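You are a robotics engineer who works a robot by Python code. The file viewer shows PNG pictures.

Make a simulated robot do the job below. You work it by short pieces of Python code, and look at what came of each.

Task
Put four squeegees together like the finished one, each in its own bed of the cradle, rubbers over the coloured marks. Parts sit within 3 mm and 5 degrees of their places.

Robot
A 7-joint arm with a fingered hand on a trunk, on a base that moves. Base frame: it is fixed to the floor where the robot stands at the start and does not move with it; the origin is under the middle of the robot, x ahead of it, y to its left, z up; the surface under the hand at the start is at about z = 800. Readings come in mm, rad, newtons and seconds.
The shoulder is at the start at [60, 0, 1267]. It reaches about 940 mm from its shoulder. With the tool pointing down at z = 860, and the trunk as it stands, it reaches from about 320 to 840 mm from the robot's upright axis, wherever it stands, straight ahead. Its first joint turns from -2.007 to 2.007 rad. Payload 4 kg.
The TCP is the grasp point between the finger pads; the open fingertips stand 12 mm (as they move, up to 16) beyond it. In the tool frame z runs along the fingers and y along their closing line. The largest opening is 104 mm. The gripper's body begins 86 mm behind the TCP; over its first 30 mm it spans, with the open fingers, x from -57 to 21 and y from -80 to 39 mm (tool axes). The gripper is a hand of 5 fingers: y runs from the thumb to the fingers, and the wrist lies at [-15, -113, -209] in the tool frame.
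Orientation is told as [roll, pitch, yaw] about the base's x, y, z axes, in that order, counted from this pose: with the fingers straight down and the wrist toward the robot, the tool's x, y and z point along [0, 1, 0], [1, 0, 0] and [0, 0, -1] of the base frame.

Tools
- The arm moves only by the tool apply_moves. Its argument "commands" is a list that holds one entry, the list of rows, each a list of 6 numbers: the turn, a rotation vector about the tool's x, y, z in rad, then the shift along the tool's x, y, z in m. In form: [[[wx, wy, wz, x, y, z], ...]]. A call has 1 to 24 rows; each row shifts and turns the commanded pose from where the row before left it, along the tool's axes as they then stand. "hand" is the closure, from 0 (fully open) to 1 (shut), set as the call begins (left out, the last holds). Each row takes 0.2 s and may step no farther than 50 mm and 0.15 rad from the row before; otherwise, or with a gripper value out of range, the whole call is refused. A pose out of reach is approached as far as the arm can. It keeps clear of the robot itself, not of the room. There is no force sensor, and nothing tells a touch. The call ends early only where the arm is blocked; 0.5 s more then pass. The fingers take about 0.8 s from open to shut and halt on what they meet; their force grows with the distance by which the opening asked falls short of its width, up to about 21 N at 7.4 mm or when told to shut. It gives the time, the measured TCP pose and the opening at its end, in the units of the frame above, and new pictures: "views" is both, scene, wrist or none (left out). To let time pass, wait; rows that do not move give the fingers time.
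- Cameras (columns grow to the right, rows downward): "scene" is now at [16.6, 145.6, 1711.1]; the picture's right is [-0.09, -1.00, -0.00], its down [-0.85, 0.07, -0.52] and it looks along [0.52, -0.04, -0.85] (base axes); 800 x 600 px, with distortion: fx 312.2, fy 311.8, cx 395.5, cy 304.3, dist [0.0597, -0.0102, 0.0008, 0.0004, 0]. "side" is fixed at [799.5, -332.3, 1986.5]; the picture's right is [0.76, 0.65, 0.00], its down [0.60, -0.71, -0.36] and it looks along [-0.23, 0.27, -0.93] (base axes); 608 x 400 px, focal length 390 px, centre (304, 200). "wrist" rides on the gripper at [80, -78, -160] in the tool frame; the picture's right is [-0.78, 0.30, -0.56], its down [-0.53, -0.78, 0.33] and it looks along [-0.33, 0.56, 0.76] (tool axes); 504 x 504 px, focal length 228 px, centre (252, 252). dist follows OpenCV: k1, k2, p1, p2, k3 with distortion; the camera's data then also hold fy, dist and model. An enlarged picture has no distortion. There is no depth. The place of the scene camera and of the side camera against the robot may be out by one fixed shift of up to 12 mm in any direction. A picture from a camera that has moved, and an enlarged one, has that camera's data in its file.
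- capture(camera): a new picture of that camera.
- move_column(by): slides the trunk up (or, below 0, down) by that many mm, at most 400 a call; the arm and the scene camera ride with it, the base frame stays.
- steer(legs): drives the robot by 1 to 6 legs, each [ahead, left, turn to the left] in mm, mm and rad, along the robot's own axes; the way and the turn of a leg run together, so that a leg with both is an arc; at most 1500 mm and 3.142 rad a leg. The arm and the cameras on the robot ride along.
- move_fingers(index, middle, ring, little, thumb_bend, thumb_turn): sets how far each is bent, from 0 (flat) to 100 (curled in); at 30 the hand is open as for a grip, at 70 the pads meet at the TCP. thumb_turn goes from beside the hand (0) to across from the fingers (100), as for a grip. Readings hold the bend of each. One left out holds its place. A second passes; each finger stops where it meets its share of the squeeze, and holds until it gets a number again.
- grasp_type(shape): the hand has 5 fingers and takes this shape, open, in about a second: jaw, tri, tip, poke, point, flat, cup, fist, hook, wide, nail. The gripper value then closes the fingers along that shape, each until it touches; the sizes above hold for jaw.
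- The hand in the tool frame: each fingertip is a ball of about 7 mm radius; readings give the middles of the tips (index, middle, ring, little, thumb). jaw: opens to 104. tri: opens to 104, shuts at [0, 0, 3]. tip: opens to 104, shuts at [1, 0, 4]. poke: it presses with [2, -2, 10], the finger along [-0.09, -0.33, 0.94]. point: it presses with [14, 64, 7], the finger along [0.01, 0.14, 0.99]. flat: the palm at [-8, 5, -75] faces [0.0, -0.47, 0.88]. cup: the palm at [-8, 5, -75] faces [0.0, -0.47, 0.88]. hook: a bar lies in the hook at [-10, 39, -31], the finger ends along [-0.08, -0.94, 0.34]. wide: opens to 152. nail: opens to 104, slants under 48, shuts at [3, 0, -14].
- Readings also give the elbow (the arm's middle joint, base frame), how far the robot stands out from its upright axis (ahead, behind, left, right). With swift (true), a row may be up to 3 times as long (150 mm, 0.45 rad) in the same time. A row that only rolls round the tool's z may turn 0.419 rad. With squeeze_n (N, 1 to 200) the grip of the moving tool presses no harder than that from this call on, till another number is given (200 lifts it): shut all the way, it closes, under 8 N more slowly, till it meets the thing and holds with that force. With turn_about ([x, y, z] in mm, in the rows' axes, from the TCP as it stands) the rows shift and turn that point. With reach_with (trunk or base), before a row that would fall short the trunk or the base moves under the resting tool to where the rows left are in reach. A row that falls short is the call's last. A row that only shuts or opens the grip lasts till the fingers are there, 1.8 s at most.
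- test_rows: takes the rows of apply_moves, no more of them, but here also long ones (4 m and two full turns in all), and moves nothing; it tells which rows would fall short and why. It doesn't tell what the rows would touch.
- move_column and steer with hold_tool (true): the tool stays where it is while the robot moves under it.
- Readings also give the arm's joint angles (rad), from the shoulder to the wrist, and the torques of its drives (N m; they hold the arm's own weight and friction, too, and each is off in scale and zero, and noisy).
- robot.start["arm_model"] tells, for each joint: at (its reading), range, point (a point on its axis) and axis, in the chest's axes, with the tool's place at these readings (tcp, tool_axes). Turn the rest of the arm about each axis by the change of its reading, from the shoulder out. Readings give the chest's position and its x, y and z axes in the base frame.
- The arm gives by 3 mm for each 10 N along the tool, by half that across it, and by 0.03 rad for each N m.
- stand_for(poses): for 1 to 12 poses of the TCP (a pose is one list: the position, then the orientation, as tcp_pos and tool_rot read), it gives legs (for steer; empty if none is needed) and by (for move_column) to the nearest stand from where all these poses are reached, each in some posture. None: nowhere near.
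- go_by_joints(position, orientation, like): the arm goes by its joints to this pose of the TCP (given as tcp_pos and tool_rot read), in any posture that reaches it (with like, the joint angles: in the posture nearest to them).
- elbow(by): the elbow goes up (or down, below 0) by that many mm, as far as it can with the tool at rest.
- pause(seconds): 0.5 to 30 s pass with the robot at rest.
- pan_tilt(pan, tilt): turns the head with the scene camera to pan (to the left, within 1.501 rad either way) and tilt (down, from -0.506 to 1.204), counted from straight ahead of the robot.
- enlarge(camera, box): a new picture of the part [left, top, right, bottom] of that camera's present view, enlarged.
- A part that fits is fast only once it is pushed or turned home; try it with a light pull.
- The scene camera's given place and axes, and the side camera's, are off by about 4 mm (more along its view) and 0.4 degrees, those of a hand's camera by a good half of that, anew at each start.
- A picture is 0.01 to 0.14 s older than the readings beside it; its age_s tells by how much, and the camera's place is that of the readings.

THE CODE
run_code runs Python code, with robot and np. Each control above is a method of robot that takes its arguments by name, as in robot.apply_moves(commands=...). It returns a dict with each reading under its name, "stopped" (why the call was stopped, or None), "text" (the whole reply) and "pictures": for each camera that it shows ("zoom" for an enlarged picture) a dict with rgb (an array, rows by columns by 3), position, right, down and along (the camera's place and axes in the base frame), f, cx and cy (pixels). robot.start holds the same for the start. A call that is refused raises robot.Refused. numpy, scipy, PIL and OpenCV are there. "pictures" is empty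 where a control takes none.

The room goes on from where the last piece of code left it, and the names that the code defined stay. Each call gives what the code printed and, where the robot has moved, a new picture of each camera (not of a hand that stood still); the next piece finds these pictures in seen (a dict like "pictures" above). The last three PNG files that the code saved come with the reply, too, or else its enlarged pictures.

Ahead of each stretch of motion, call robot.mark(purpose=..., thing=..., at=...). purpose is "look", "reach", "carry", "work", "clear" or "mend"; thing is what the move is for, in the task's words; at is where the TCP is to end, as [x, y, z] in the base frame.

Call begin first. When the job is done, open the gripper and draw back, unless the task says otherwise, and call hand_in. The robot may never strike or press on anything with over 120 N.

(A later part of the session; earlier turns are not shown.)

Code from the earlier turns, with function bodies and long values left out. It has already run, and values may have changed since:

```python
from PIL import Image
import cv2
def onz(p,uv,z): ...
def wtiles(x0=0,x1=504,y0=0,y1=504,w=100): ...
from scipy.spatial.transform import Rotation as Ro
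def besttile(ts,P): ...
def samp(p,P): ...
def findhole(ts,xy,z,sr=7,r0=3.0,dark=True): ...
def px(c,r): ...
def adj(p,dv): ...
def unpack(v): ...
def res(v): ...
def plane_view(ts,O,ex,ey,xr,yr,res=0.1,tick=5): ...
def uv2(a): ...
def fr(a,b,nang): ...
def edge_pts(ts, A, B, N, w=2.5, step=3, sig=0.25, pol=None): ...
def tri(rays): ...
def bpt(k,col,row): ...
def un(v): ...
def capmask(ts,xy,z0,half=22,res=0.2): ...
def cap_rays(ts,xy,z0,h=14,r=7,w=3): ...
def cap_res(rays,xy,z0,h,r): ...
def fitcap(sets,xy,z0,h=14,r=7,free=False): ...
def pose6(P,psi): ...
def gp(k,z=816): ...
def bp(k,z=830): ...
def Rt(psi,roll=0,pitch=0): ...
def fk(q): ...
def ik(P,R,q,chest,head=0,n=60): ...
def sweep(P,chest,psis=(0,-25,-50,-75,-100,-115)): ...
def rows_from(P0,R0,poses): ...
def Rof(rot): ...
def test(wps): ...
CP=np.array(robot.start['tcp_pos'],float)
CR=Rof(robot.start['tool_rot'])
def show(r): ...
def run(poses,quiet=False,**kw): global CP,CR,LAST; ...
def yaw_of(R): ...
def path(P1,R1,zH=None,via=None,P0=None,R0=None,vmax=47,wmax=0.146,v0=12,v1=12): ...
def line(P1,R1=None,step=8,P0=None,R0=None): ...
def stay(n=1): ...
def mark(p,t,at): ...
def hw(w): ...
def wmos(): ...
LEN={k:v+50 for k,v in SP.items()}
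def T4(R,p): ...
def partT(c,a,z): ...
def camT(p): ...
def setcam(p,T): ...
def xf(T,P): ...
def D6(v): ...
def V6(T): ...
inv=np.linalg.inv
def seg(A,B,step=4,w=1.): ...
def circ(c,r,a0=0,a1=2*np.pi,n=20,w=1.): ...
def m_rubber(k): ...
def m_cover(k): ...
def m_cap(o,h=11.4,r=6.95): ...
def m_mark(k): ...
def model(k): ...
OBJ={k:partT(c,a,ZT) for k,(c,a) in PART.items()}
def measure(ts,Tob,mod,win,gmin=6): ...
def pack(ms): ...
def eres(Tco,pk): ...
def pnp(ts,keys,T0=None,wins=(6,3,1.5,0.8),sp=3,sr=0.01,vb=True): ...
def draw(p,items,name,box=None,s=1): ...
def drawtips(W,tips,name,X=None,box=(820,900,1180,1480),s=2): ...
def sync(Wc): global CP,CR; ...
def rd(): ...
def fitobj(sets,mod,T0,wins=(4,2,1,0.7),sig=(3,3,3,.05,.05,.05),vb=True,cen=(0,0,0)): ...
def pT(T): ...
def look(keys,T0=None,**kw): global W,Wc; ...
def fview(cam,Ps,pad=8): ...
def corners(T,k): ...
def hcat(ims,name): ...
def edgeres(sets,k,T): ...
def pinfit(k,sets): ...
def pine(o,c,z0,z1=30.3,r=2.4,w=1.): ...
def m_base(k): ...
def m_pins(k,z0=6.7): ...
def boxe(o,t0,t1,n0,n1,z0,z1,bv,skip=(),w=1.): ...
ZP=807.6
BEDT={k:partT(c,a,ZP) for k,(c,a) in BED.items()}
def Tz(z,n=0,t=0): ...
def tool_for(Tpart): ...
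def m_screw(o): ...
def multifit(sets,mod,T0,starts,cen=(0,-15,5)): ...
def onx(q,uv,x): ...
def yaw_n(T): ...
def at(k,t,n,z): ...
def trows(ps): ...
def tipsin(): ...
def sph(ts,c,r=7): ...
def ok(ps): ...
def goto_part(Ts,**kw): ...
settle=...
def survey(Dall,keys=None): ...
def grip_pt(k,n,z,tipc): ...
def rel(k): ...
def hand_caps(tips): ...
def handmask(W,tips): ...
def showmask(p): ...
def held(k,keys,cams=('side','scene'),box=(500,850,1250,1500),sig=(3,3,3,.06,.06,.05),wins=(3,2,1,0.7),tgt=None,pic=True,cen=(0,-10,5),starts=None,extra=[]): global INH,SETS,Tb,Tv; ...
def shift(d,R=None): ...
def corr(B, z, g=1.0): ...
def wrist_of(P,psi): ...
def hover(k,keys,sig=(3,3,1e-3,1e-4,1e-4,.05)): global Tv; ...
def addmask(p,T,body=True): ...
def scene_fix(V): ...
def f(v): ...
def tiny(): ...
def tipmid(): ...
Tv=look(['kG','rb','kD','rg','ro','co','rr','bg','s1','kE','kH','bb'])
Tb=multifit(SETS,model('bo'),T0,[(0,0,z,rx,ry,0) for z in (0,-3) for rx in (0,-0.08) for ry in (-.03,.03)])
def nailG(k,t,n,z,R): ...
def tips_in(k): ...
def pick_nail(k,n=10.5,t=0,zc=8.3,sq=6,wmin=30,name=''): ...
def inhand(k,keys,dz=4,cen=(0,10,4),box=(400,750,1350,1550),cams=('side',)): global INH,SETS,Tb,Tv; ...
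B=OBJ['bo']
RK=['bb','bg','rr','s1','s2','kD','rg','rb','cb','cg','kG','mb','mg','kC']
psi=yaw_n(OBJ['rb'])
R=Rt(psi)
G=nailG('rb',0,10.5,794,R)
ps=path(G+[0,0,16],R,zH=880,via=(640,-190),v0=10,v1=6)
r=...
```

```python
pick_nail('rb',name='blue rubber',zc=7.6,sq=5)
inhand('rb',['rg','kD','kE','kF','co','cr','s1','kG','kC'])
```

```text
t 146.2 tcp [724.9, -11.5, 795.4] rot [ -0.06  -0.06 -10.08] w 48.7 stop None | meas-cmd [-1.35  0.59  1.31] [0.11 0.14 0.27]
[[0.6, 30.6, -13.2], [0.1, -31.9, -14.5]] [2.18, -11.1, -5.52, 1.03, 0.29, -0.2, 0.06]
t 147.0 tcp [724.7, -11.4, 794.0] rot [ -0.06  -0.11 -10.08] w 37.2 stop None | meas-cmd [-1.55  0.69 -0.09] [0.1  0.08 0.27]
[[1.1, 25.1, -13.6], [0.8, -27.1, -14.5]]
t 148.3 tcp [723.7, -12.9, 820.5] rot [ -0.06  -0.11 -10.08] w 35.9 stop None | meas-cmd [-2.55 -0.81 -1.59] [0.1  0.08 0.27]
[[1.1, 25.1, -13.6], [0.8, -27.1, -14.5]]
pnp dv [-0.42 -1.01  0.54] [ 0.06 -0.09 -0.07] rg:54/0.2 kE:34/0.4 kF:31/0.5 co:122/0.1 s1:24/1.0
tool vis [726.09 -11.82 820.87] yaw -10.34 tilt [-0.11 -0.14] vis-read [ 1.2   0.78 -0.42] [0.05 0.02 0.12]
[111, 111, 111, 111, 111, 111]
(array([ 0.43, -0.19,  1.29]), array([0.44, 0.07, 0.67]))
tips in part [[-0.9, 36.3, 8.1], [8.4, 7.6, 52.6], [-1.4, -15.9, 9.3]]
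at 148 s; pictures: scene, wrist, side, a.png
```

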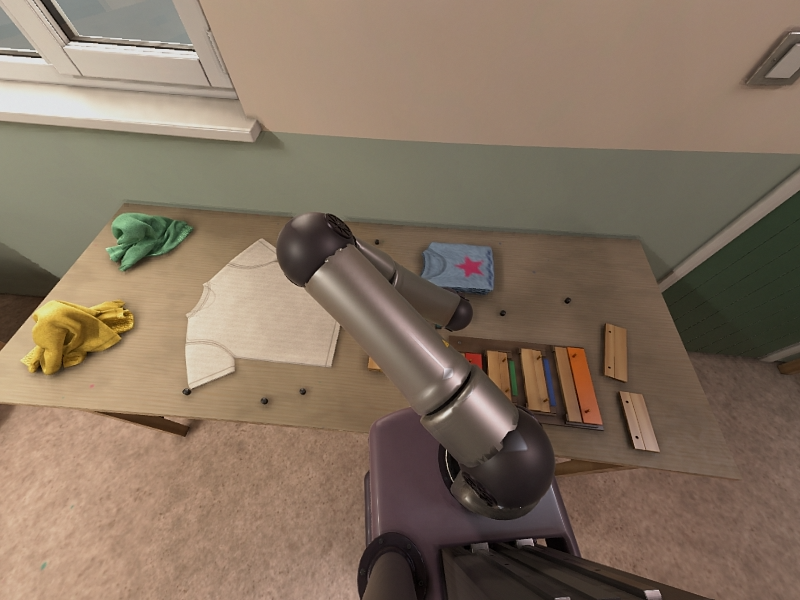

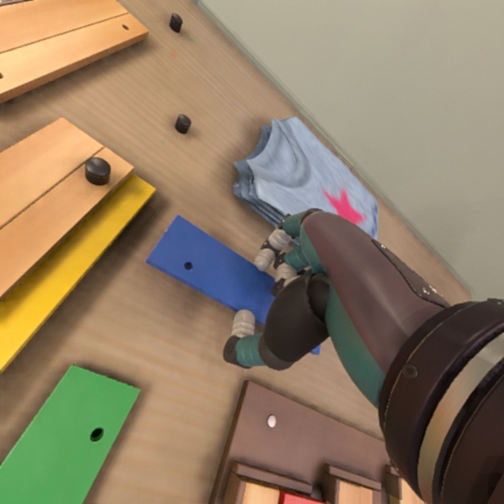

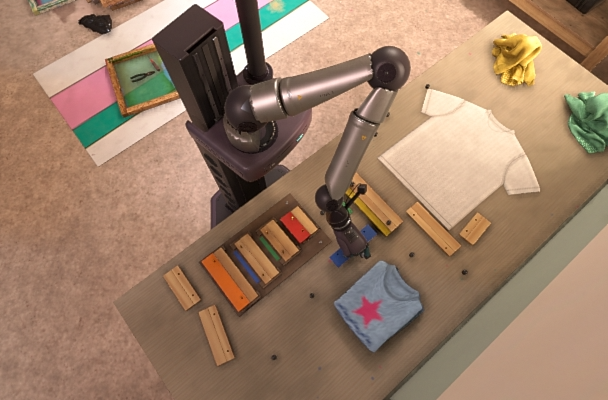

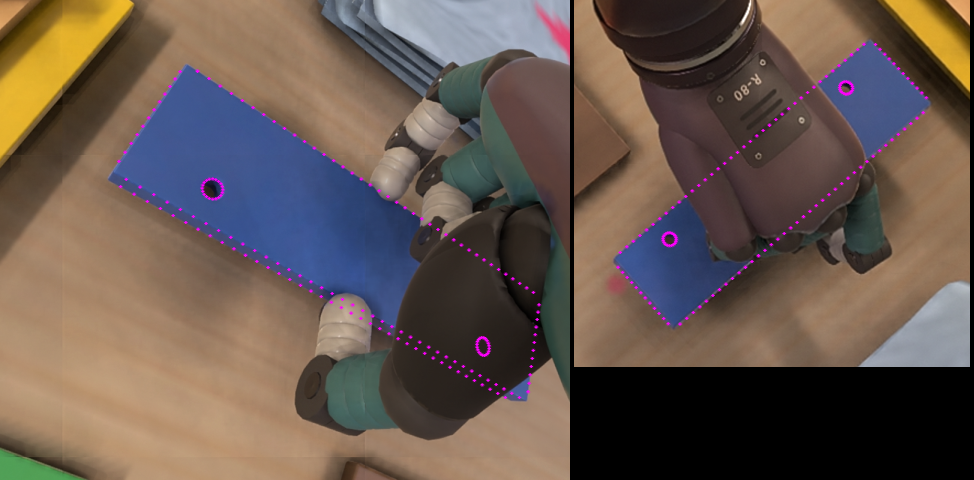

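```python
SKEYS=['mg','mb','s1','s2','kG','kH','bb','cb','cg','kD','rg','rr','ro']
def refit(k,mod=None):
    sets=[[addmask(p,Tv) for p in V] for V in (fview('side',corners(OBJ[k],k)),scene_fix(fview('scene',corners(OBJ[k],k))))]
    OBJ[k]=fitobj(sets,mod or model(k),OBJ[k],wins=(1.5,1,0.7),sig=(3,3,1e-3,1e-4,1e-4,.05)); print(k,pT(inv(BEDT[k[1]])@OBJ[k]))
refit('bb')
B=OBJ['bb']; P,R1=tool_for(B@Tz(38))
ps=path(P,R1,zH=880,via=(640,-140),v0=12,v1=6); print(len(ps))
RK=['ro','bg','rr','s1','cb','cg','kG','kH','mg']
if ok(ps+line(*tool_for(B@Tz(10)),30,P,R1)):
    r=run(ps); print(r['fingertips'][::4],r['joint angles'],r['elbow'])
    SKEYS=['mg','s1','s2','kG','kH','cb','cg','kD','rg','rr','ro','kB','kC','kE','co']
    held('rb',RK,tgt=B,cen=(0,10,4),pic=False,starts=[(0,0,0,0,y,0) for y in (-.03,0,.03)]); tipsin(); tiny()
```

```text
pnp dv [ 0.18 -0.21  0.72] [-0.02  0.05 -0.01] mg:68/0.2 mb:88/0.3 kG:34/0.1 kH:34/0.1 bb:222/0.1 cb:197/0.1 cg:75/0.1 rr:13/0.2 ro:182/0.3
fit dv [ 0.05 -0.09 -0.  ] [-0.    0.    0.04] sd [0.08 0.07 0.  ] [0.01 0.01 0.08] ['156/0.1', '222/0.1']
bb (array([-0.07,  0.57, -0.  ]), array([-0.  ,  0.  , -0.02]))
14
t 151.7 tcp [518.7, -256.0, 841.3] rot [  -0.34    0.63 -100.9 ] w 35.8 stop None | meas-cmd [ 1.19 -1.4   1.07] [0.38 0.11 0.26]
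[[1.1, 25.1, -13.6], [1.6, -27.1, -15.3]] [-0.152, 1.1, -0.785, 2.36, -0.223, -0.209, 1.726] [638.0, 50.9, 1319.4]
pnp dv [ 1.15  2.57 -0.17] [ 0.12 -0.13 -0.13] ro:103/0.6 bg:120/0.2 cb:185/0.1 cg:73/0.0 kH:34/0.5 mg:68/0.3
tool vis [ 518.08 -254.29  841.95] yaw -101.09 tilt [0.51 0.31] vis-read [-1.43  1.83 -0.17] [ 0.01 -0.07  0.21]
pnp dv [ 0.2  -0.14  0.1 ] [-0.    0.02 -0.01] kH:34/0.2 cb:198/0.1 cg:75/0.1 kD:33/0.2 rg:138/0.1 ro:79/0.3 kB:34/0.2 kC:34/0.2 kE:34/0.1 co:114/0.2
[126, 126, 126]
fit dv [ 0.01 -0.01  0.02] [-0.01 -0.01 -0.01] sd [0.09 0.14 0.29] [0.38 0.31 0.15] ['83/0.4', '67/0.2', '86/0.1']
rel. to target (array([-0.79, -0.36, 40.05]), array([-0.17, -0.13, -1.95]))
holes rel pins [[-0.82, -2.23, 40.18], [-0.76, 1.5, 39.93]]
tips in part [[-1.9, 36.3, 7.8], [8.3, 7.9, 52.3], [-1.4, -15.9, 9.7]]
at 152 s; pictures: scene, wrist, side, a.png
```

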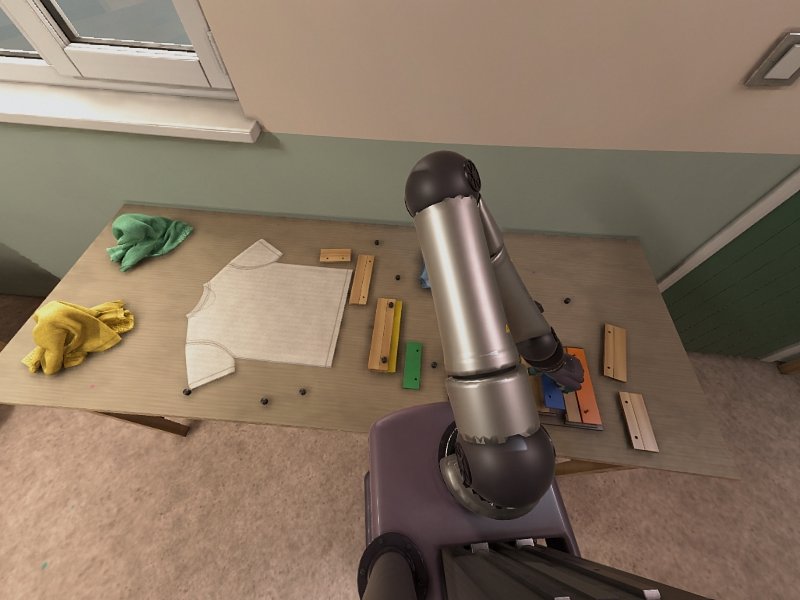

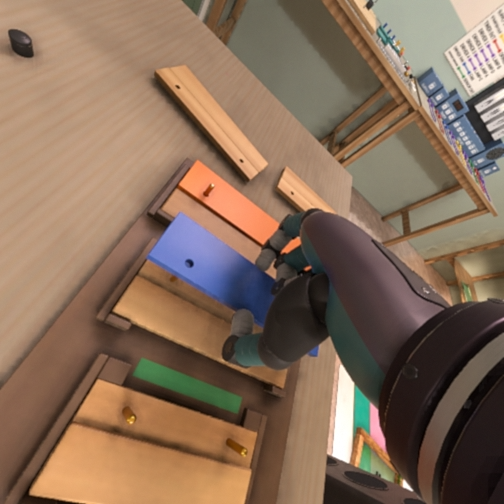

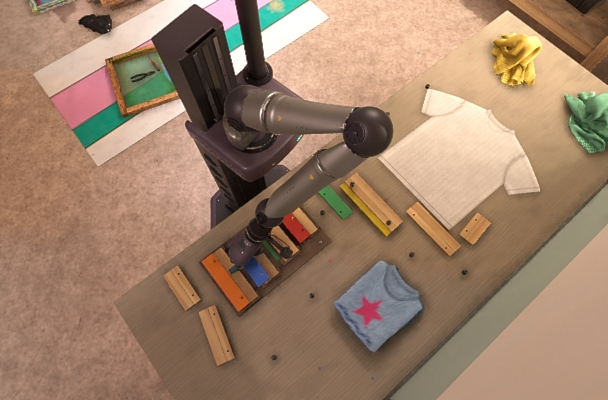

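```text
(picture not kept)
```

```python
for k in ('rr','ro'): OBJ[k][2,3]=ZP+7.2
r=goto_part([B@Tz(36.5,-0.1,-0.2),B@Tz(32.5,-0.1,-0.2)])
held('rb',RK,tgt=B,cen=(0,10,4),box=(450,750,1350,1550),extra=[(B,m_pins('b'))]); tipsin()
```

```text
t 153.0 tcp [516.5, -254.0, 833.0] rot [ -0.06   0.11 -98.95] w 35.8 stop None | meas-cmd [-1.33  0.54 -1.43] [-0.19 -0.19  0.19]
pnp dv [ 0.72  2.88 -1.12] [ 0.01 -0.15 -0.12] ro:100/0.3 bg:117/0.2 cb:179/0.1 cg:69/0.1 kH:34/0.7 mg:68/0.2
tool vis [ 518.05 -254.55  834.26] yaw -99.17 tilt [0.13 0.09] vis-read [-0.94  2.95  0.08] [ 0.1  -0.07  0.14]
pnp dv [ 0.29 -0.57  0.05] [-0.03  0.02 -0.01] kH:34/0.2 cb:197/0.1 cg:75/0.3 kD:33/0.1 rg:138/0.1 ro:102/0.3 kB:34/0.1 kC:34/0.2 kE:34/0.1 co:114/0.2
fit dv [-0.06 -0.05  0.03] [-0.05  0.18  0.06] sd [0.12 0.15 0.3 ] [0.39 0.35 0.17] ['81/0.4', '60/0.1', '83/0.2']
rel. to target (array([-0.48, -0.2 , 32.34]), array([0.11, 0.35, 0.03]))
holes rel pins [[-0.48, -0.17, 32.0], [-0.47, -0.22, 32.67]]
tips in part [[-1.9, 36.3, 7.8], [8.2, 7.9, 52.3], [-1.4, -15.9, 9.7]]
at 153 s; pictures: scene, wrist, side, a.png
```

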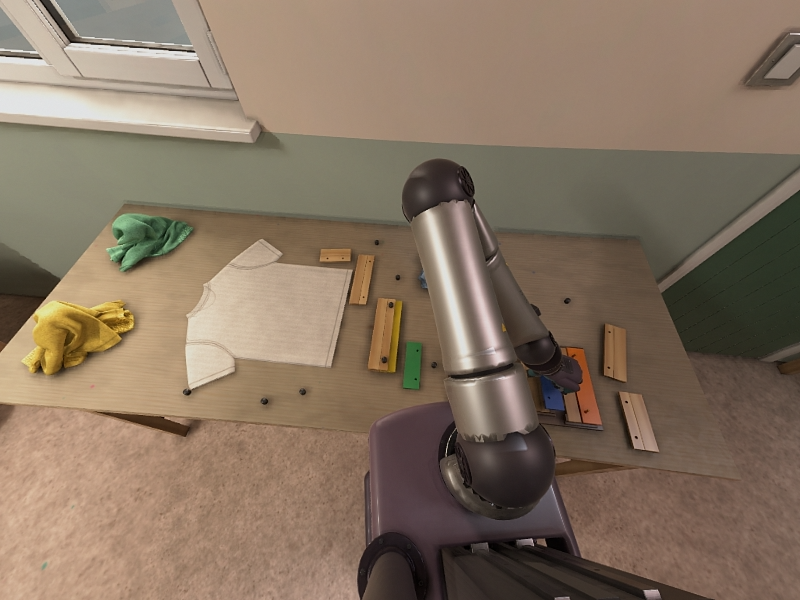

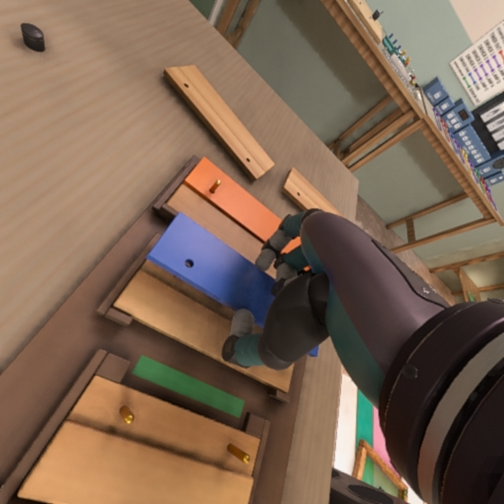

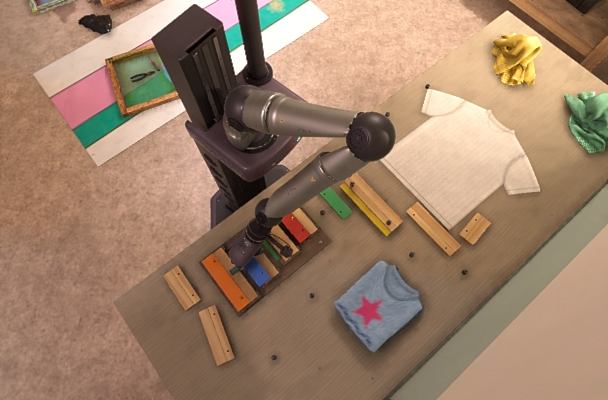

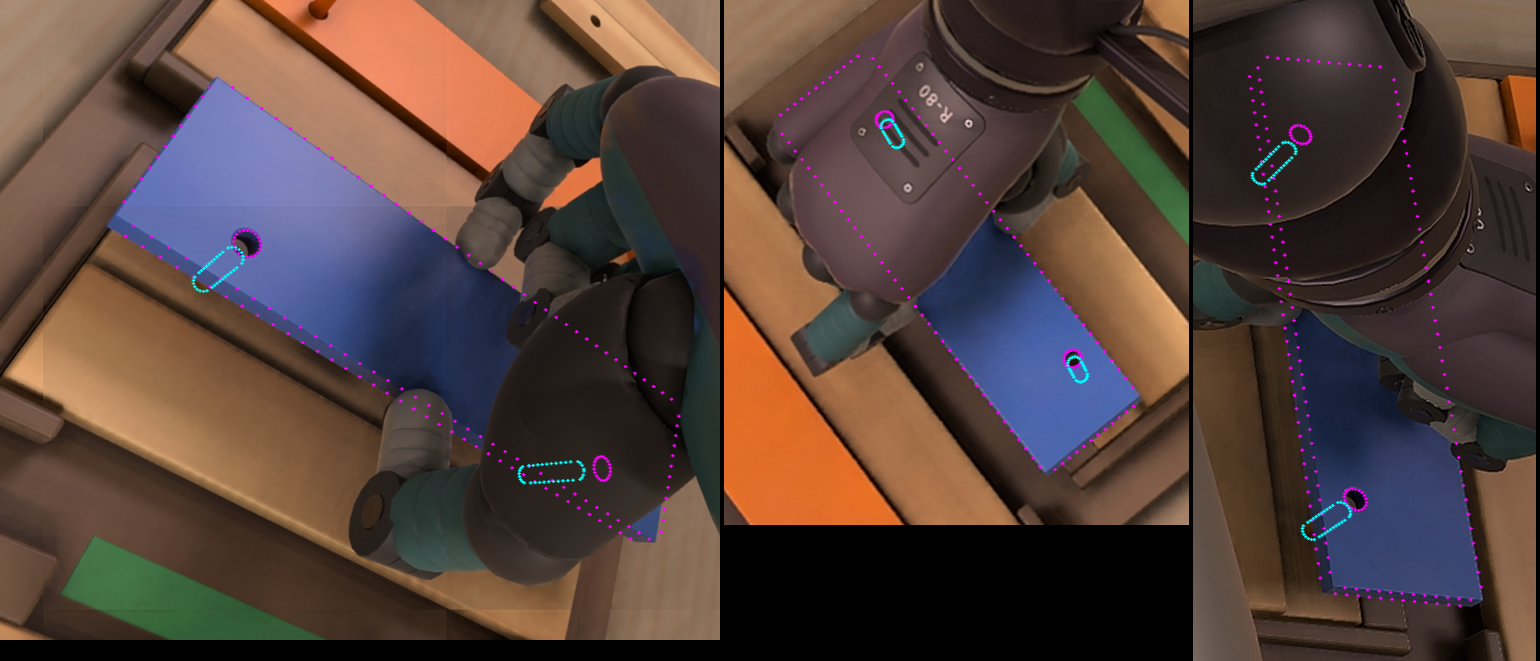

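```python
r=run([shift(corr(B,z,0.5)) for z in (30.5,28,25)])
held('rb',RK,tgt=B,cen=(0,10,4),pic=False,starts=[(0,0,0,0,y,0) for y in (-.04,0,.04)]); tipsin(); tiny()
```

```text
t 154.0 tcp [518.2, -255.5, 825.8] rot [ -0.06   0.11 -98.95] w 35.8 stop None | meas-cmd [ 0.4  -0.89 -1.12] [-0.   -0.05  0.22]
pnp dv [ 1.04  2.21 -0.28] [ 0.08 -0.05 -0.15] ro:99/0.3 bg:116/0.3 cb:182/0.1 cg:69/0.1 kH:34/0.6 mg:68/0.2
tool vis [ 518.3  -254.34  826.6 ] yaw -99.16 tilt [0.15 0.1 ] vis-read [-1.47  1.61  0.06] [0.02 0.01 0.17]
pnp dv [ 0.35 -0.59  0.05] [-0.04  0.02 -0.01] kH:34/0.2 cb:197/0.1 cg:75/0.3 kD:33/0.1 rg:138/0.1 ro:108/0.3 kB:34/0.1 kC:34/0.2 kE:34/0.1 co:114/0.2
[119, 119, 119]
fit dv [-0.02  0.01 -0.03] [-0.01  0.04  0.02] sd [0.1  0.14 0.28] [0.38 0.3  0.15] ['82/0.4', '60/0.1', '79/0.2']
rel. to target (array([-0.9 , -0.3 , 24.44]), array([0.09, 0.26, 0.28]))
holes rel pins [[-0.9, -0.03, 24.19], [-0.9, -0.57, 24.69]]
tips in part [[-1.5, 36.2, 8.0], [8.6, 7.7, 52.5], [-1.2, -16.0, 9.9]]
at 154 s; pictures: scene, wrist, side, a.png
```

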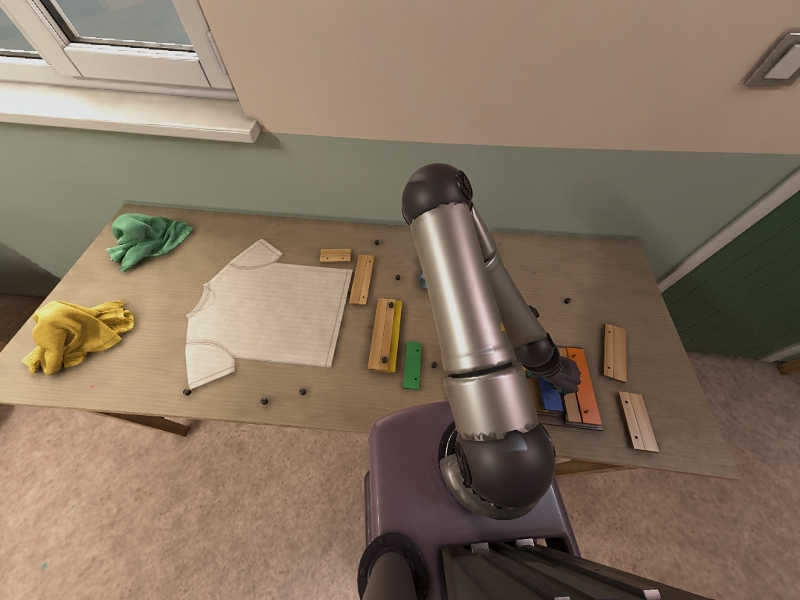

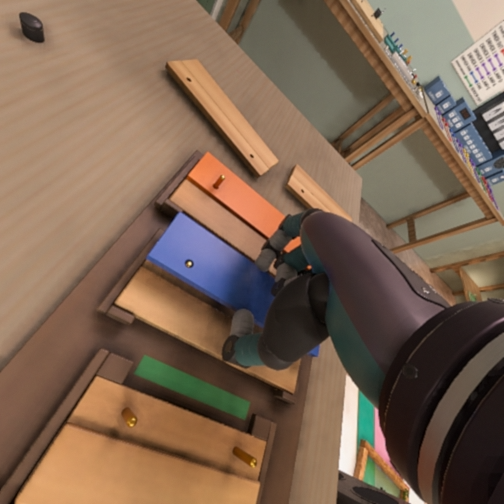

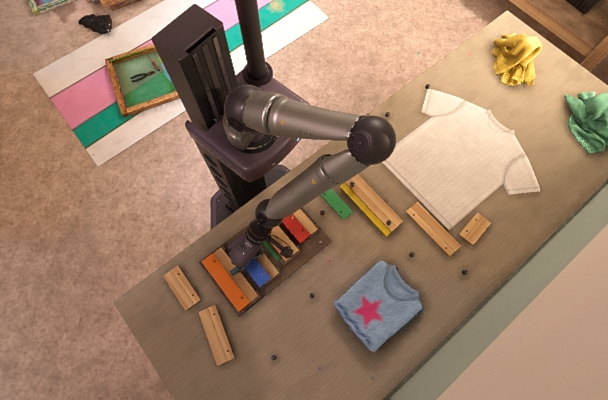

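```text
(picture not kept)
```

```python
r=run([shift(corr(B,z,0.3)) for z in (19.5,14.5,11.3)]); print(r['fingertips'][::4])
mark('clear','blue rubber',CP+[0,0,40])
r=run(stay(),hand=hw(48)); OBJ['rb']=OBJ['bb']@Tz(7.2)
psi=yaw_n(OBJ['co']); R=Rt(psi)@Ro.from_euler('x',0.02).as_matrix(); G=at('co',0,-14.5,799)-R@np.array([0.9,-0.5,0])
mark('reach','cover of the orange squeegee',G)
ps=path(G+[0,0,18],R,zH=890,v0=10,v1=6); print(len(ps))
if ok(ps+line(G,R,30,*ps[-1])):
    r=run(ps[:2],quiet=True); r=run(ps[2:],hand=hw(54.5)); print(r['fingertips'][::4],r['joint angles'],r['elbow'])
    hover('co',['cr','kE','kF','kG','kH','rg','kD','rr','ro','s1','cb'])
    ims=settle('rb'); OBJ['rb'][2,3]=ZP+7.2; hcat([cv2.resize(i,None,fx=.7,fy=.7) for i in ims]+[np.array(Image.open('a.png'))],'a.png')
```

```text
t 155.0 tcp [516.3, -256.1, 814.4] rot [ -0.06   0.11 -98.95] w 35.8 stop None | meas-cmd [-1.72 -1.72  0.94] [-0.03 -0.06  0.21]
[[1.1, 25.1, -13.6], [1.6, -27.1, -15.3]]
t 156.5 tcp [516.4, -255.9, 814.3] rot [ -0.06   0.11 -98.95] w 48.0 stop None | meas-cmd [-1.62 -1.52  0.84] [-0.03 -0.06  0.21]
17
t 161.7 tcp [878.3, 200.6, 816.5] rot [   0.06    0.97 -100.21] w 54.3 stop None | meas-cmd [-3.04  0.2  -0.49] [-0.18 -0.03  0.1 ]
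[[0.4, 33.6, -9.2], [-0.5, -34.3, -9.4]] [-0.735, 1.45, -0.627, 0.799, 0.152, 1.377, 2.197] [584.1, 236.1, 1202.1]
pnp dv [ 0.4   0.93 -0.4 ] [ 0.06 -0.13 -0.04] cr:81/0.6 kE:34/0.4 kF:34/0.9 kG:34/0.5 kH:33/0.4 rr:111/0.1 ro:170/0.2 s1:24/0.3 cb:166/0.2
tool vis [879.7  199.78 817.92] yaw -100.39 tilt [ 0.9  -0.25] vis-read [-0.11  0.8   0.05] [ 0.02 -0.1   0.11]
fit dv [-0.02  0.18  0.  ] [0.   0.   0.02] sd [0.08 0.14 0.  ] [0.01 0.01 0.14] ['104/0.1']
tips in co [[1.7, 21.0, 26.8], [11.2, -16.0, 65.3], [2.5, -46.9, 28.1]] dyaw -0.08
pnp dv [ 0.35 -0.6   0.07] [-0.04  0.02 -0.01] mg:68/0.3 s1:24/0.2 kG:34/0.1 kH:34/0.2 cb:199/0.1 cg:74/0.3 rr:43/0.1 ro:182/0.2 kB:34/0.2 kC:34/0.2 kE:34/0.1
fit dv [ 0.66 -0.47  0.22] [-0.08  0.03 -0.05] sd [0.11 0.09 0.22] [0.47 0.19 0.09] ['138/0.1', '179/0.1']
rb rel (array([0.58, 0.1 , 7.42]), array([-0.08,  0.03, -0.07]))
rb flat (array([0.54, 0.17, 7.2 ]), array([-0.  ,  0.  , -0.08]))
at 162 s; pictures: scene, wrist, side, a.png
```

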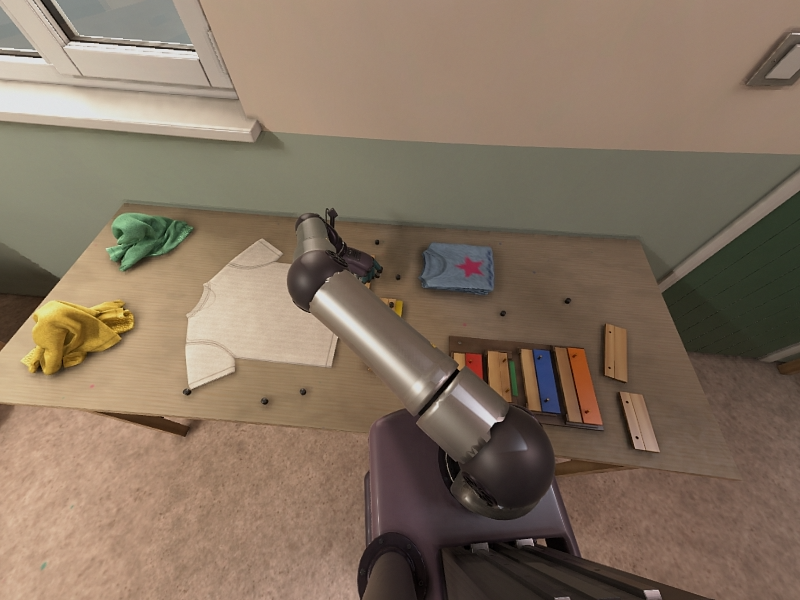

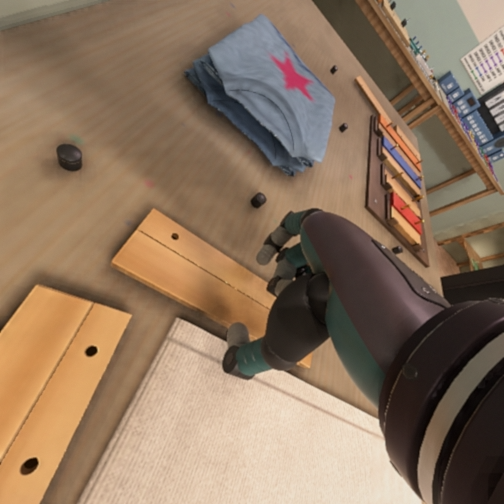

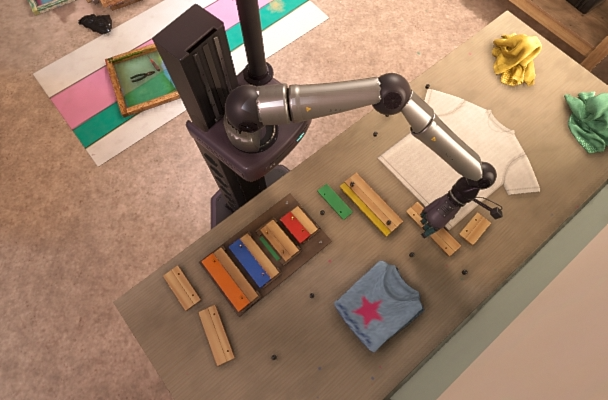

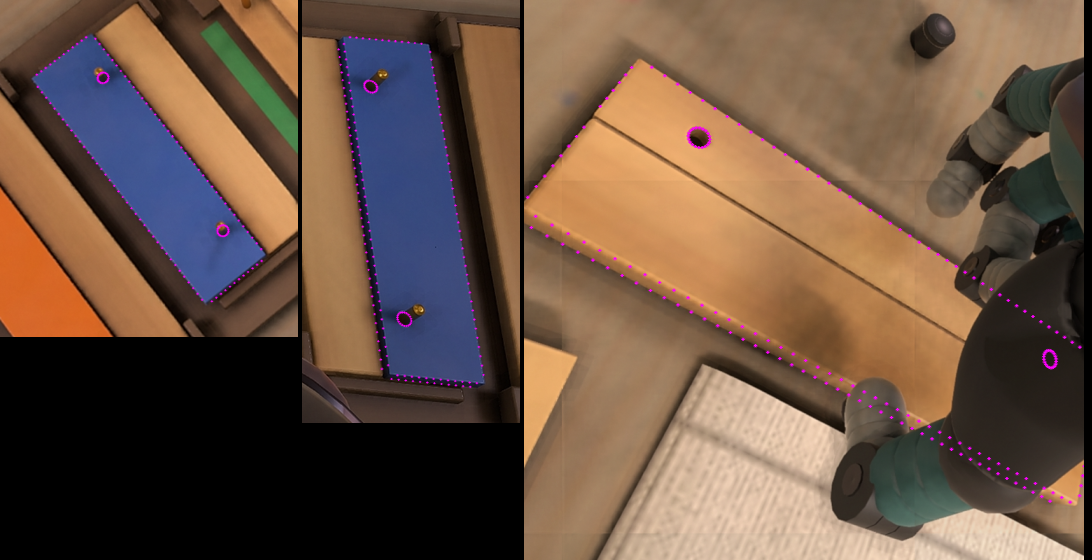

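```python
def pick_wide(k,n=-15.2,t=0,zc=9.2,sq=8,name='',sink=2):
    tp=tips_in(k); m=tp.mean(0); d=OBJ[k][:3,:3]@np.array([t-m[0],n-m[1],zc-tp[:,2].min()]); G=CP+d; R=CR; h=-d[2]
    r=run([(G+[0,0,max(h-5,11)],R),(G+[0,0,8],R),(G+[0,0,3],R),(G,R)]); print(r['fingertips'][::4],r['joint torques'])
    G=G-[0,0,sink]; r=run([(G+[0,0,sink/2],R)]+[(G,R)]*3,hand=1,squeeze_n=sq); print(r['fingertips'][::4])
    mark('carry',name,bp(k[1],815))
    r=run([(G+[0,0,z],R) for z in (5,12,20,28)]); print(r['fingertips'][::4])
pick_wide('co',name='cover of the orange squeegee')
inhand('co',['cr','kE','kF','kG','kH','rr','ro','s1','cb'],dz=2,cen=(0,-15,5))
```

```text
t 163.0 tcp [881.1, 202.1, 800.8] rot [   0.06    0.97 -100.21] w 54.3 stop None | meas-cmd [-1.08  0.45  0.45] [0.05 0.02 0.18]
[[0.4, 33.6, -9.2], [-0.5, -34.3, -9.4]] [1.64, -17.11, -3.96, -3.62, -0.84, 0.12, 0.08]
t 164.4 tcp [880.7, 201.7, 801.0] rot [   0.11    0.97 -100.32] w 48.9 stop None | meas-cmd [-1.48  0.05  2.65] [ 0.04 -0.04  0.06]
[[0.8, 30.4, -13.9], [0.9, -32.1, -13.8]]
t 165.7 tcp [881.5, 202.1, 827.0] rot [   0.06    0.97 -100.21] w 46.1 stop None | meas-cmd [-0.68  0.45  0.65] [0.05 0.02 0.18]
[[1.4, 30.3, -12.9], [2.1, -30.4, -13.8]]
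pnp dv [ 0.3   1.65 -0.2 ] [ 0.06 -0.23 -0.12] cr:86/0.4 kE:34/0.3 kF:34/0.8 kG:34/0.5 kH:32/0.4 rr:107/0.2 ro:161/0.2 s1:24/0.2 cb:168/0.1
tool vis [882.76 202.67 827.08] yaw -100.35 tilt [ 0.9  -0.24] vis-read [-0.18  1.42 -0.54] [ 0.09 -0.15  0.2 ]
[121, 121, 121, 28, 25, 23]
(array([ 1.16, -0.91, -6.01]), array([-0.02, -4.43, -1.66]))
tips in part [[-2.1, 15.2, 16.6], [11.6, -17.4, 61.3], [-1.0, -45.5, 18.4]]
at 166 s; pictures: scene, wrist, side, a.png
```

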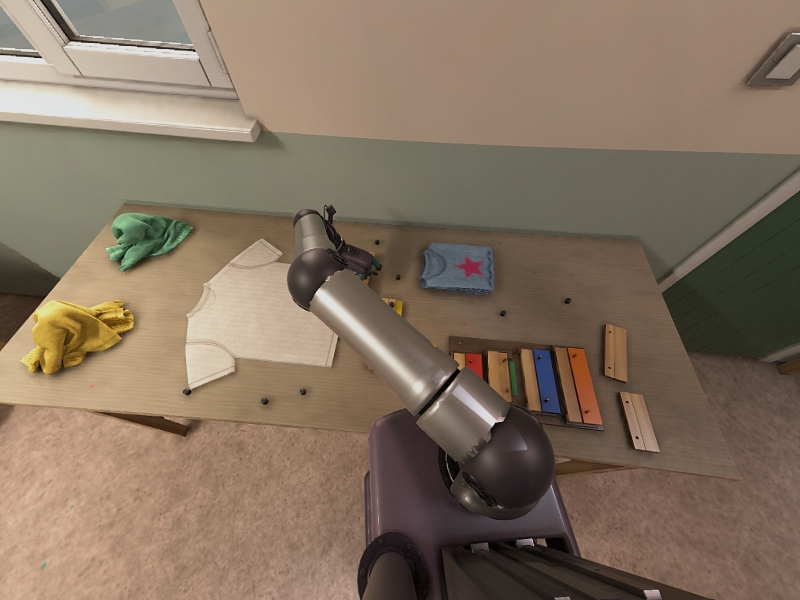

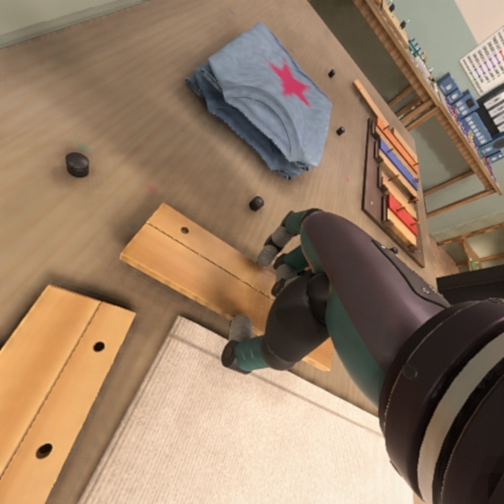

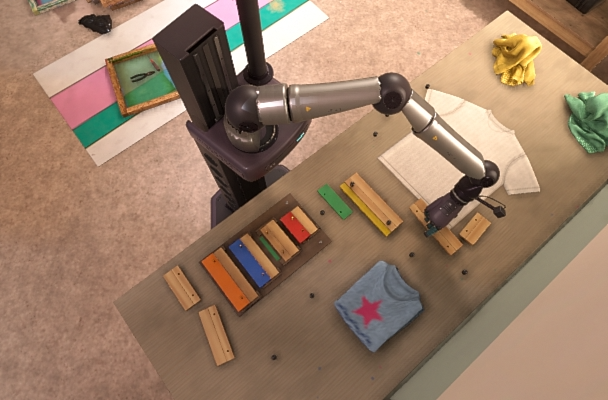

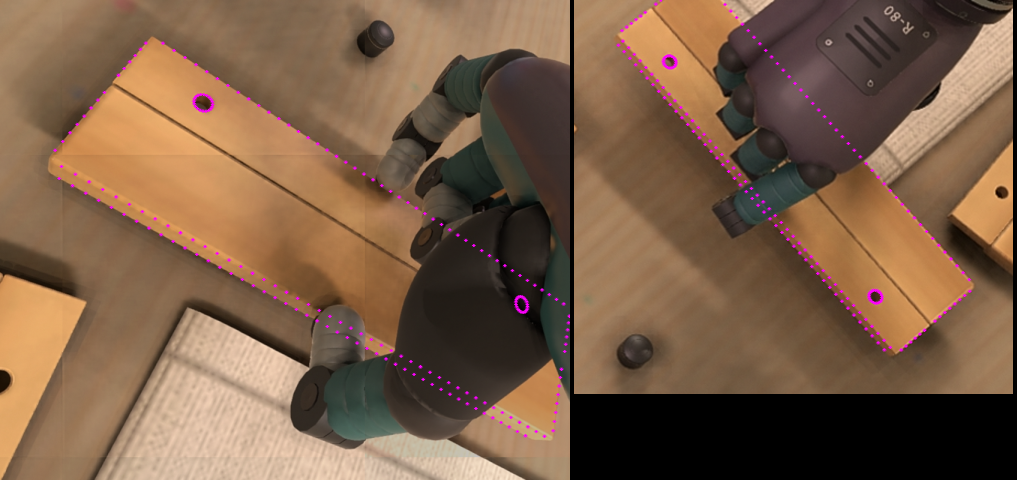

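```python
def refit_pins(c,z0):
    k='b'+c; sets=[[addmask(p,Tv) for p in V] for V in (fview('side',corners(OBJ[k],k)),scene_fix(fview('scene',corners(OBJ[k],k))))]
    L=LEN[c]/2; mod=lambda o: m_pins(c,z0)(o)+(boxe(o,-L,L,-41,-11,9.3,10.3,0.35,('n1',),.7) if z0<18 else [])
    OBJ[k]=fitobj(sets,mod,OBJ[k],wins=(1.2,0.8,0.6),sig=(1,1,1e-3,1e-4,1e-4,.01)); print(k,pT(inv(BEDT[c])@OBJ[k]))
SKEYS=['mg','s1','s2','kG','kH','cb','cg','kD','rg','rr','ro','kB','kC','kE','rb']
refit_pins('o',14.2)
B=OBJ['bo']; P,R1=tool_for(B@Tz(38))
ps=path(P,R1,zH=882,via=(660,-40),v0=10,v1=6,vmax=42); print(len(ps))
RK=['rb','bg','rr','cb','cg','kG','kH']
if ok(ps+line(*tool_for(B@Tz(12)),30,P,R1)):
    r=run(ps); print(r['fingertips'][::4],r['joint angles'],r['elbow'])
    held('co',RK,tgt=B,cen=(0,-15,5),box=(400,750,1350,1550),extra=[(B,m_pins('o',14.2))],starts=[(0,0,0,0,y,0) for y in (-.06,-.03,0,.03)]); tipsin()
```

```text
pnp dv [ 0.39 -0.5   0.05] [-0.03  0.02 -0.01] mg:68/0.2 s1:24/0.2 kG:34/0.1 kH:34/0.2 cb:198/0.1 cg:74/0.3 rr:42/0.1 ro:183/0.3 kB:34/0.2 kC:34/0.2 kE:34/0.1 rb:179/0.1
fit dv [ 0.1  -0.26 -0.  ] [-0.    0.    0.03] sd [0.17 0.19 0.  ] [0.01 0.01 0.14] ['109/0.1', '113/0.3']
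bo (array([ 0.71,  0.31, -0.  ]), array([-0.  ,  0.  ,  0.04]))
19
t 170.5 tcp [505.5, -319.4, 846.0] rot [  4.7    1.2  -98.61] w 46.1 stop None | meas-cmd [-0.76 -3.46 -3.66] [ 0.38 -0.25 -0.02]
[[1.4, 30.3, -12.9], [1.4, -30.2, -14.3]] [0.12, 1.098, -0.817, 2.307, -0.344, -0.419, 1.63] [637.2, -33.4, 1319.6]
pnp dv [ 0.95  3.17 -1.88] [ 0.17  0.   -0.05] rb:123/0.3 cb:185/0.1 cg:27/0.1
tool vis [ 506.16 -318.39  846.02] yaw -98.74 tilt [ 0.37 -4.67] vis-read [-1.22  2.92  0.96] [-0.13 -0.    0.12]
pnp dv [ 0.11 -0.21  0.09] [-0.01  0.03 -0.01] s1:24/0.1 cb:111/0.1 cg:59/0.3 kD:32/0.1 rg:138/0.1 ro:12/0.3 kB:34/0.2 kC:34/0.2 kE:34/0.1 rb:49/0.1
[102, 65, 33, 31]
fit dv [ 0.   -0.    0.01] [-0.06  0.   -0.  ] sd [0.11 0.2  0.4 ] [0.8  0.21 0.15] ['97/0.1', '70/0.1', '98/0.1']
rel. to target (array([ 0.57,  2.58, 34.22]), array([-1.1 , -6.18,  0.69]))
holes rel pins [[-0.22, 3.48, 45.24], [0.61, 1.81, 30.17]]
tips in part [[-1.0, 14.8, 17.1], [17.7, -16.8, 61.2], [0.3, -45.7, 18.4]]
at 171 s; pictures: scene, wrist, side, a.png
```

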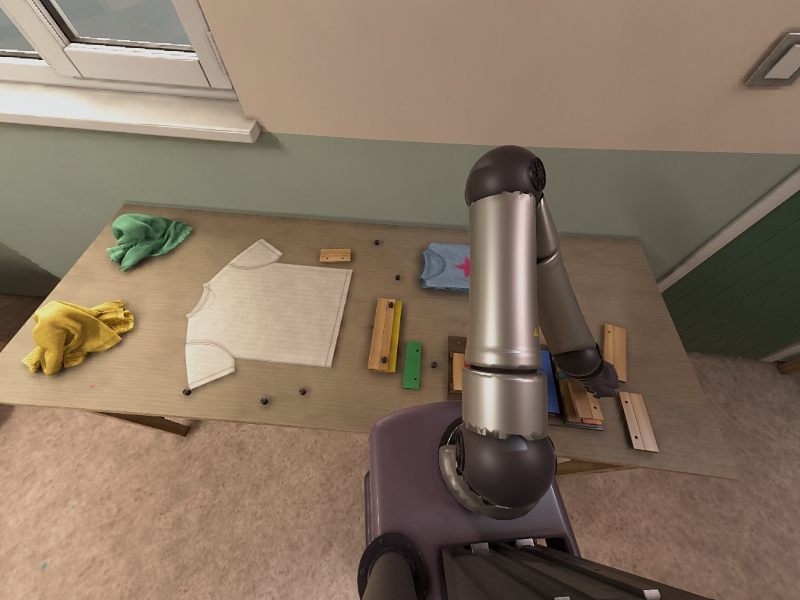

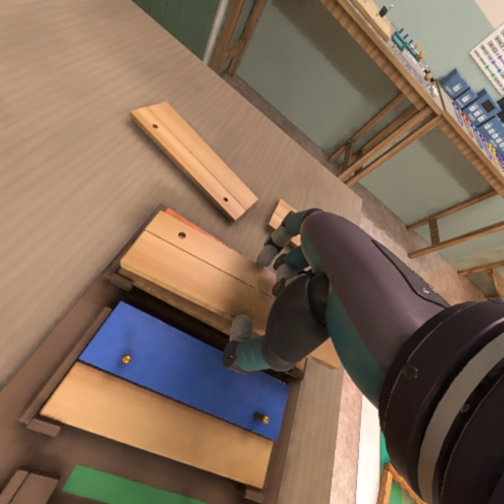

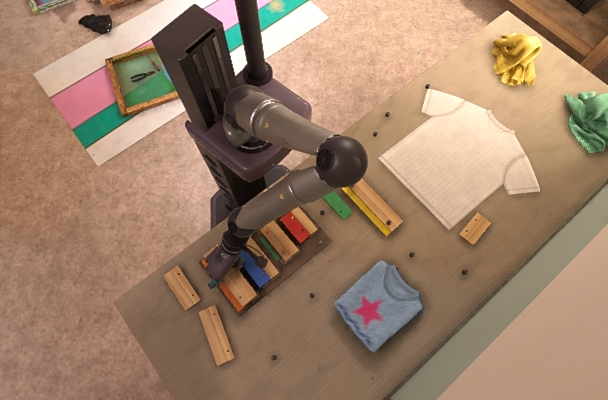

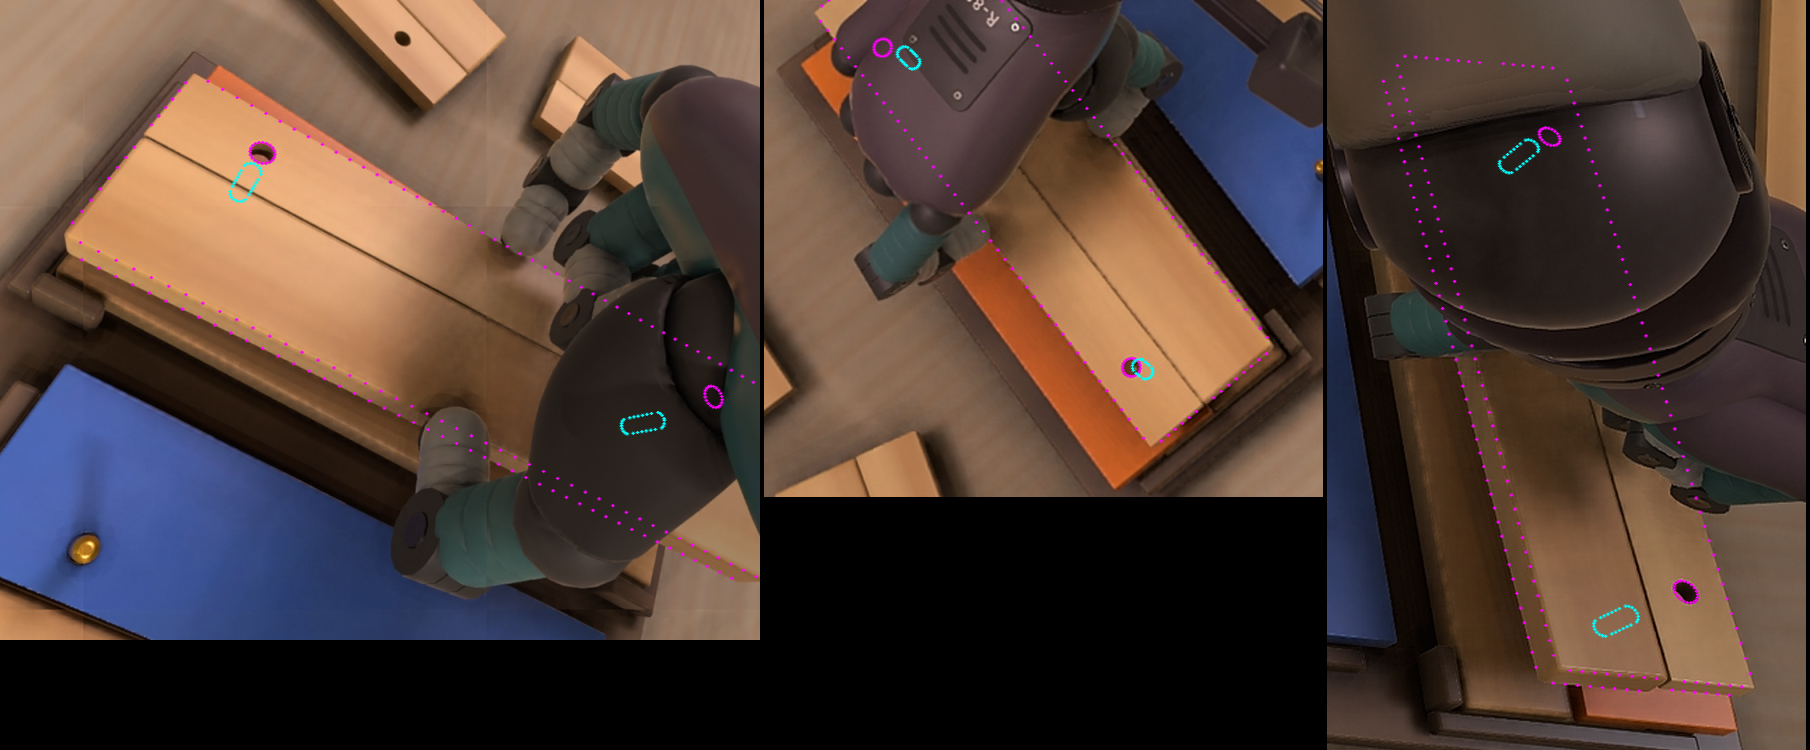

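```python
def pinch_to(B,pp,z,dn=0,dt=0,g=1.0):
    # bring the pinch point over its place; fix roll and yaw, leave the pitch
    rel_=inv(B)@Tb; e=Ro.from_matrix(rel_[:3,:3]).as_euler('xyz')
    Rw=B[:3,:3]@Ro.from_euler('xyz',[-e[0]*g,0,-e[2]*g]).as_matrix()@B[:3,:3].T
    now=xf(Tb,pp); want=xf(B,np.array(pp)+[dt,dn,z]); want[:2]=now[:2]+g*(want-now)[:2]
    return (want+Rw@(CP-now),Rw@CR)
pp=[-0.3,-15,9]
r=run([pinch_to(B,pp,33,0.3),pinch_to(B,pp,30,0.3)]); print(r['fingertips'][::4])
held('co',RK,tgt=B,cen=(0,-15,9),pic=False,starts=[(0,0,0,0,y,0) for y in (-.04,0,.03,.06)]); tipsin(); tiny()
```

```text
t 171.5 tcp [506.0, -316.0, 840.4] rot [  4.64   0.29 -99.06] w 46.1 stop None | meas-cmd [-0.34  0.04 -1.18] [ 0.29 -0.16  0.36]
[[1.4, 30.3, -12.9], [1.4, -30.2, -14.3]]
pnp dv [ 0.45  3.21 -1.13] [ 0.05  0.01 -0.15] rb:120/0.3 cb:185/0.1 cg:30/0.0
tool vis [ 506.91 -314.58  840.63] yaw -99.28 tilt [-0.66 -4.6 ] vis-read [-1.24  3.04 -0.  ] [0.01 0.07 0.14]
pnp dv [ 0.14 -0.46  0.11] [-0.03  0.03 -0.01] cb:123/0.1 cg:62/0.3 kD:33/0.1 rg:138/0.1 ro:20/0.7 kB:34/0.2 kC:34/0.2 kE:34/0.1 rb:43/0.1
[108, 108, 108, 108]
fit dv [-0.   -0.01 -0.01] [ 0.03 -0.   -0.01] sd [0.1  0.19 0.41] [0.77 0.22 0.14] ['99/0.0', '75/0.1', '95/0.1']
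rel. to target (array([ 0.52, -1.17, 29.05]), array([-0.2 , -5.23, -0.06]))
holes rel pins [[-0.09, -1.23, 38.91], [0.5, -1.09, 26.15]]
tips in part [[-1.1, 14.7, 17.2], [17.0, -17.0, 61.5], [0.2, -45.8, 18.3]]
at 171 s; pictures: scene, wrist, side, a.png
```

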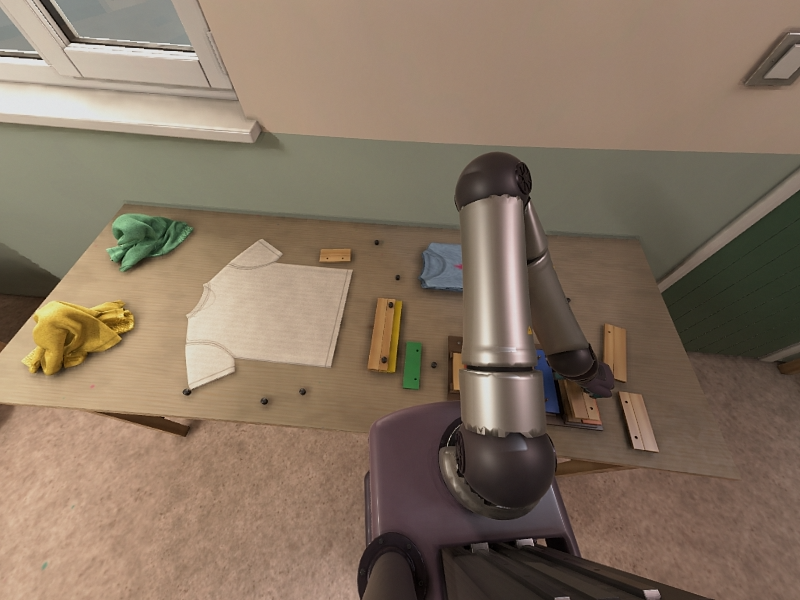

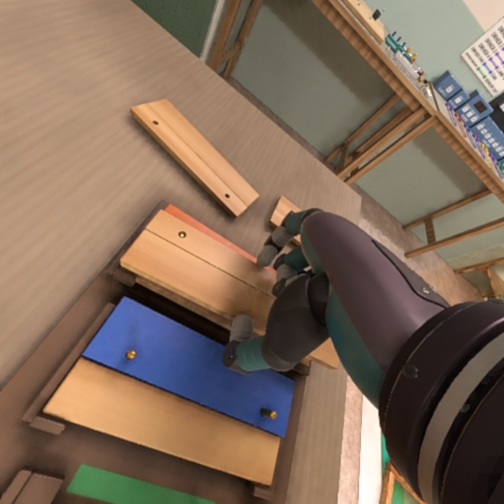

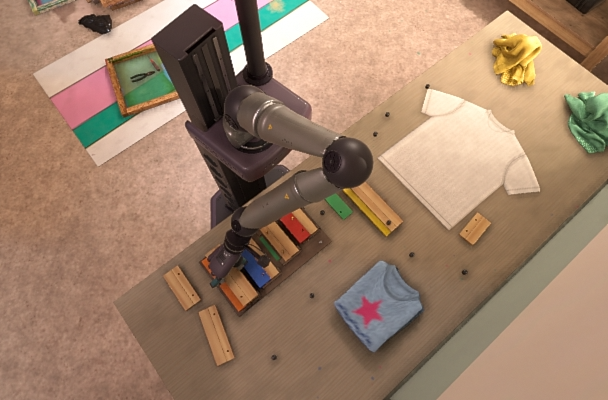

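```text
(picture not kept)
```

```python
d=B[:3,:3]@np.array([0,0.8,0])
r=run([shift(d+[0,0,-2]),shift(d+[0,0,-5.5])])
held('co',RK,tgt=B,cen=(0,-15,9),pic=False,starts=[(0,0,0,0,y,0) for y in (-.03,0,.03,.06)]); tipsin(); tiny()
```

```text
t 172.8 tcp [506.6, -317.1, 834.8] rot [  4.76   0.23 -99.06] w 46.1 stop None | meas-cmd [-0.17 -1.73 -0.33] [ 0.12 -0.13  0.21]
pnp dv [0.96 2.62 0.21] [ 0.08 -0.04 -0.05] rb:121/0.2 cb:184/0.1 cg:28/0.0
tool vis [ 506.55 -315.61  834.77] yaw -99.18 tilt [-0.63 -4.64] vis-read [-1.72  1.72 -0.65] [-0.04 -0.02  0.09]
pnp dv [ 0.09 -0.34  0.1 ] [-0.02  0.03 -0.02] cb:129/0.1 cg:63/0.3 kD:33/0.2 rg:138/0.1 ro:25/0.7 kB:34/0.2 kC:34/0.2 kE:34/0.1 rb:38/0.1
[88, 88, 88, 88]
fit dv [ 0.   -0.01  0.01] [-0.01 -0.   -0.01] sd [0.15 0.22 0.53] [0.87 0.24 0.16] ['99/0.1', '77/0.1', '88/0.1']
rel. to target (array([ 0.59, -0.19, 23.22]), array([-0.1 , -4.82,  0.23]))
holes rel pins [[0.05, 0.09, 32.59], [0.54, -0.47, 20.83]]
tips in part [[-1.1, 14.9, 17.1], [16.6, -16.8, 61.6], [0.0, -45.6, 18.4]]
at 173 s; pictures: scene, wrist, side, a.png
```

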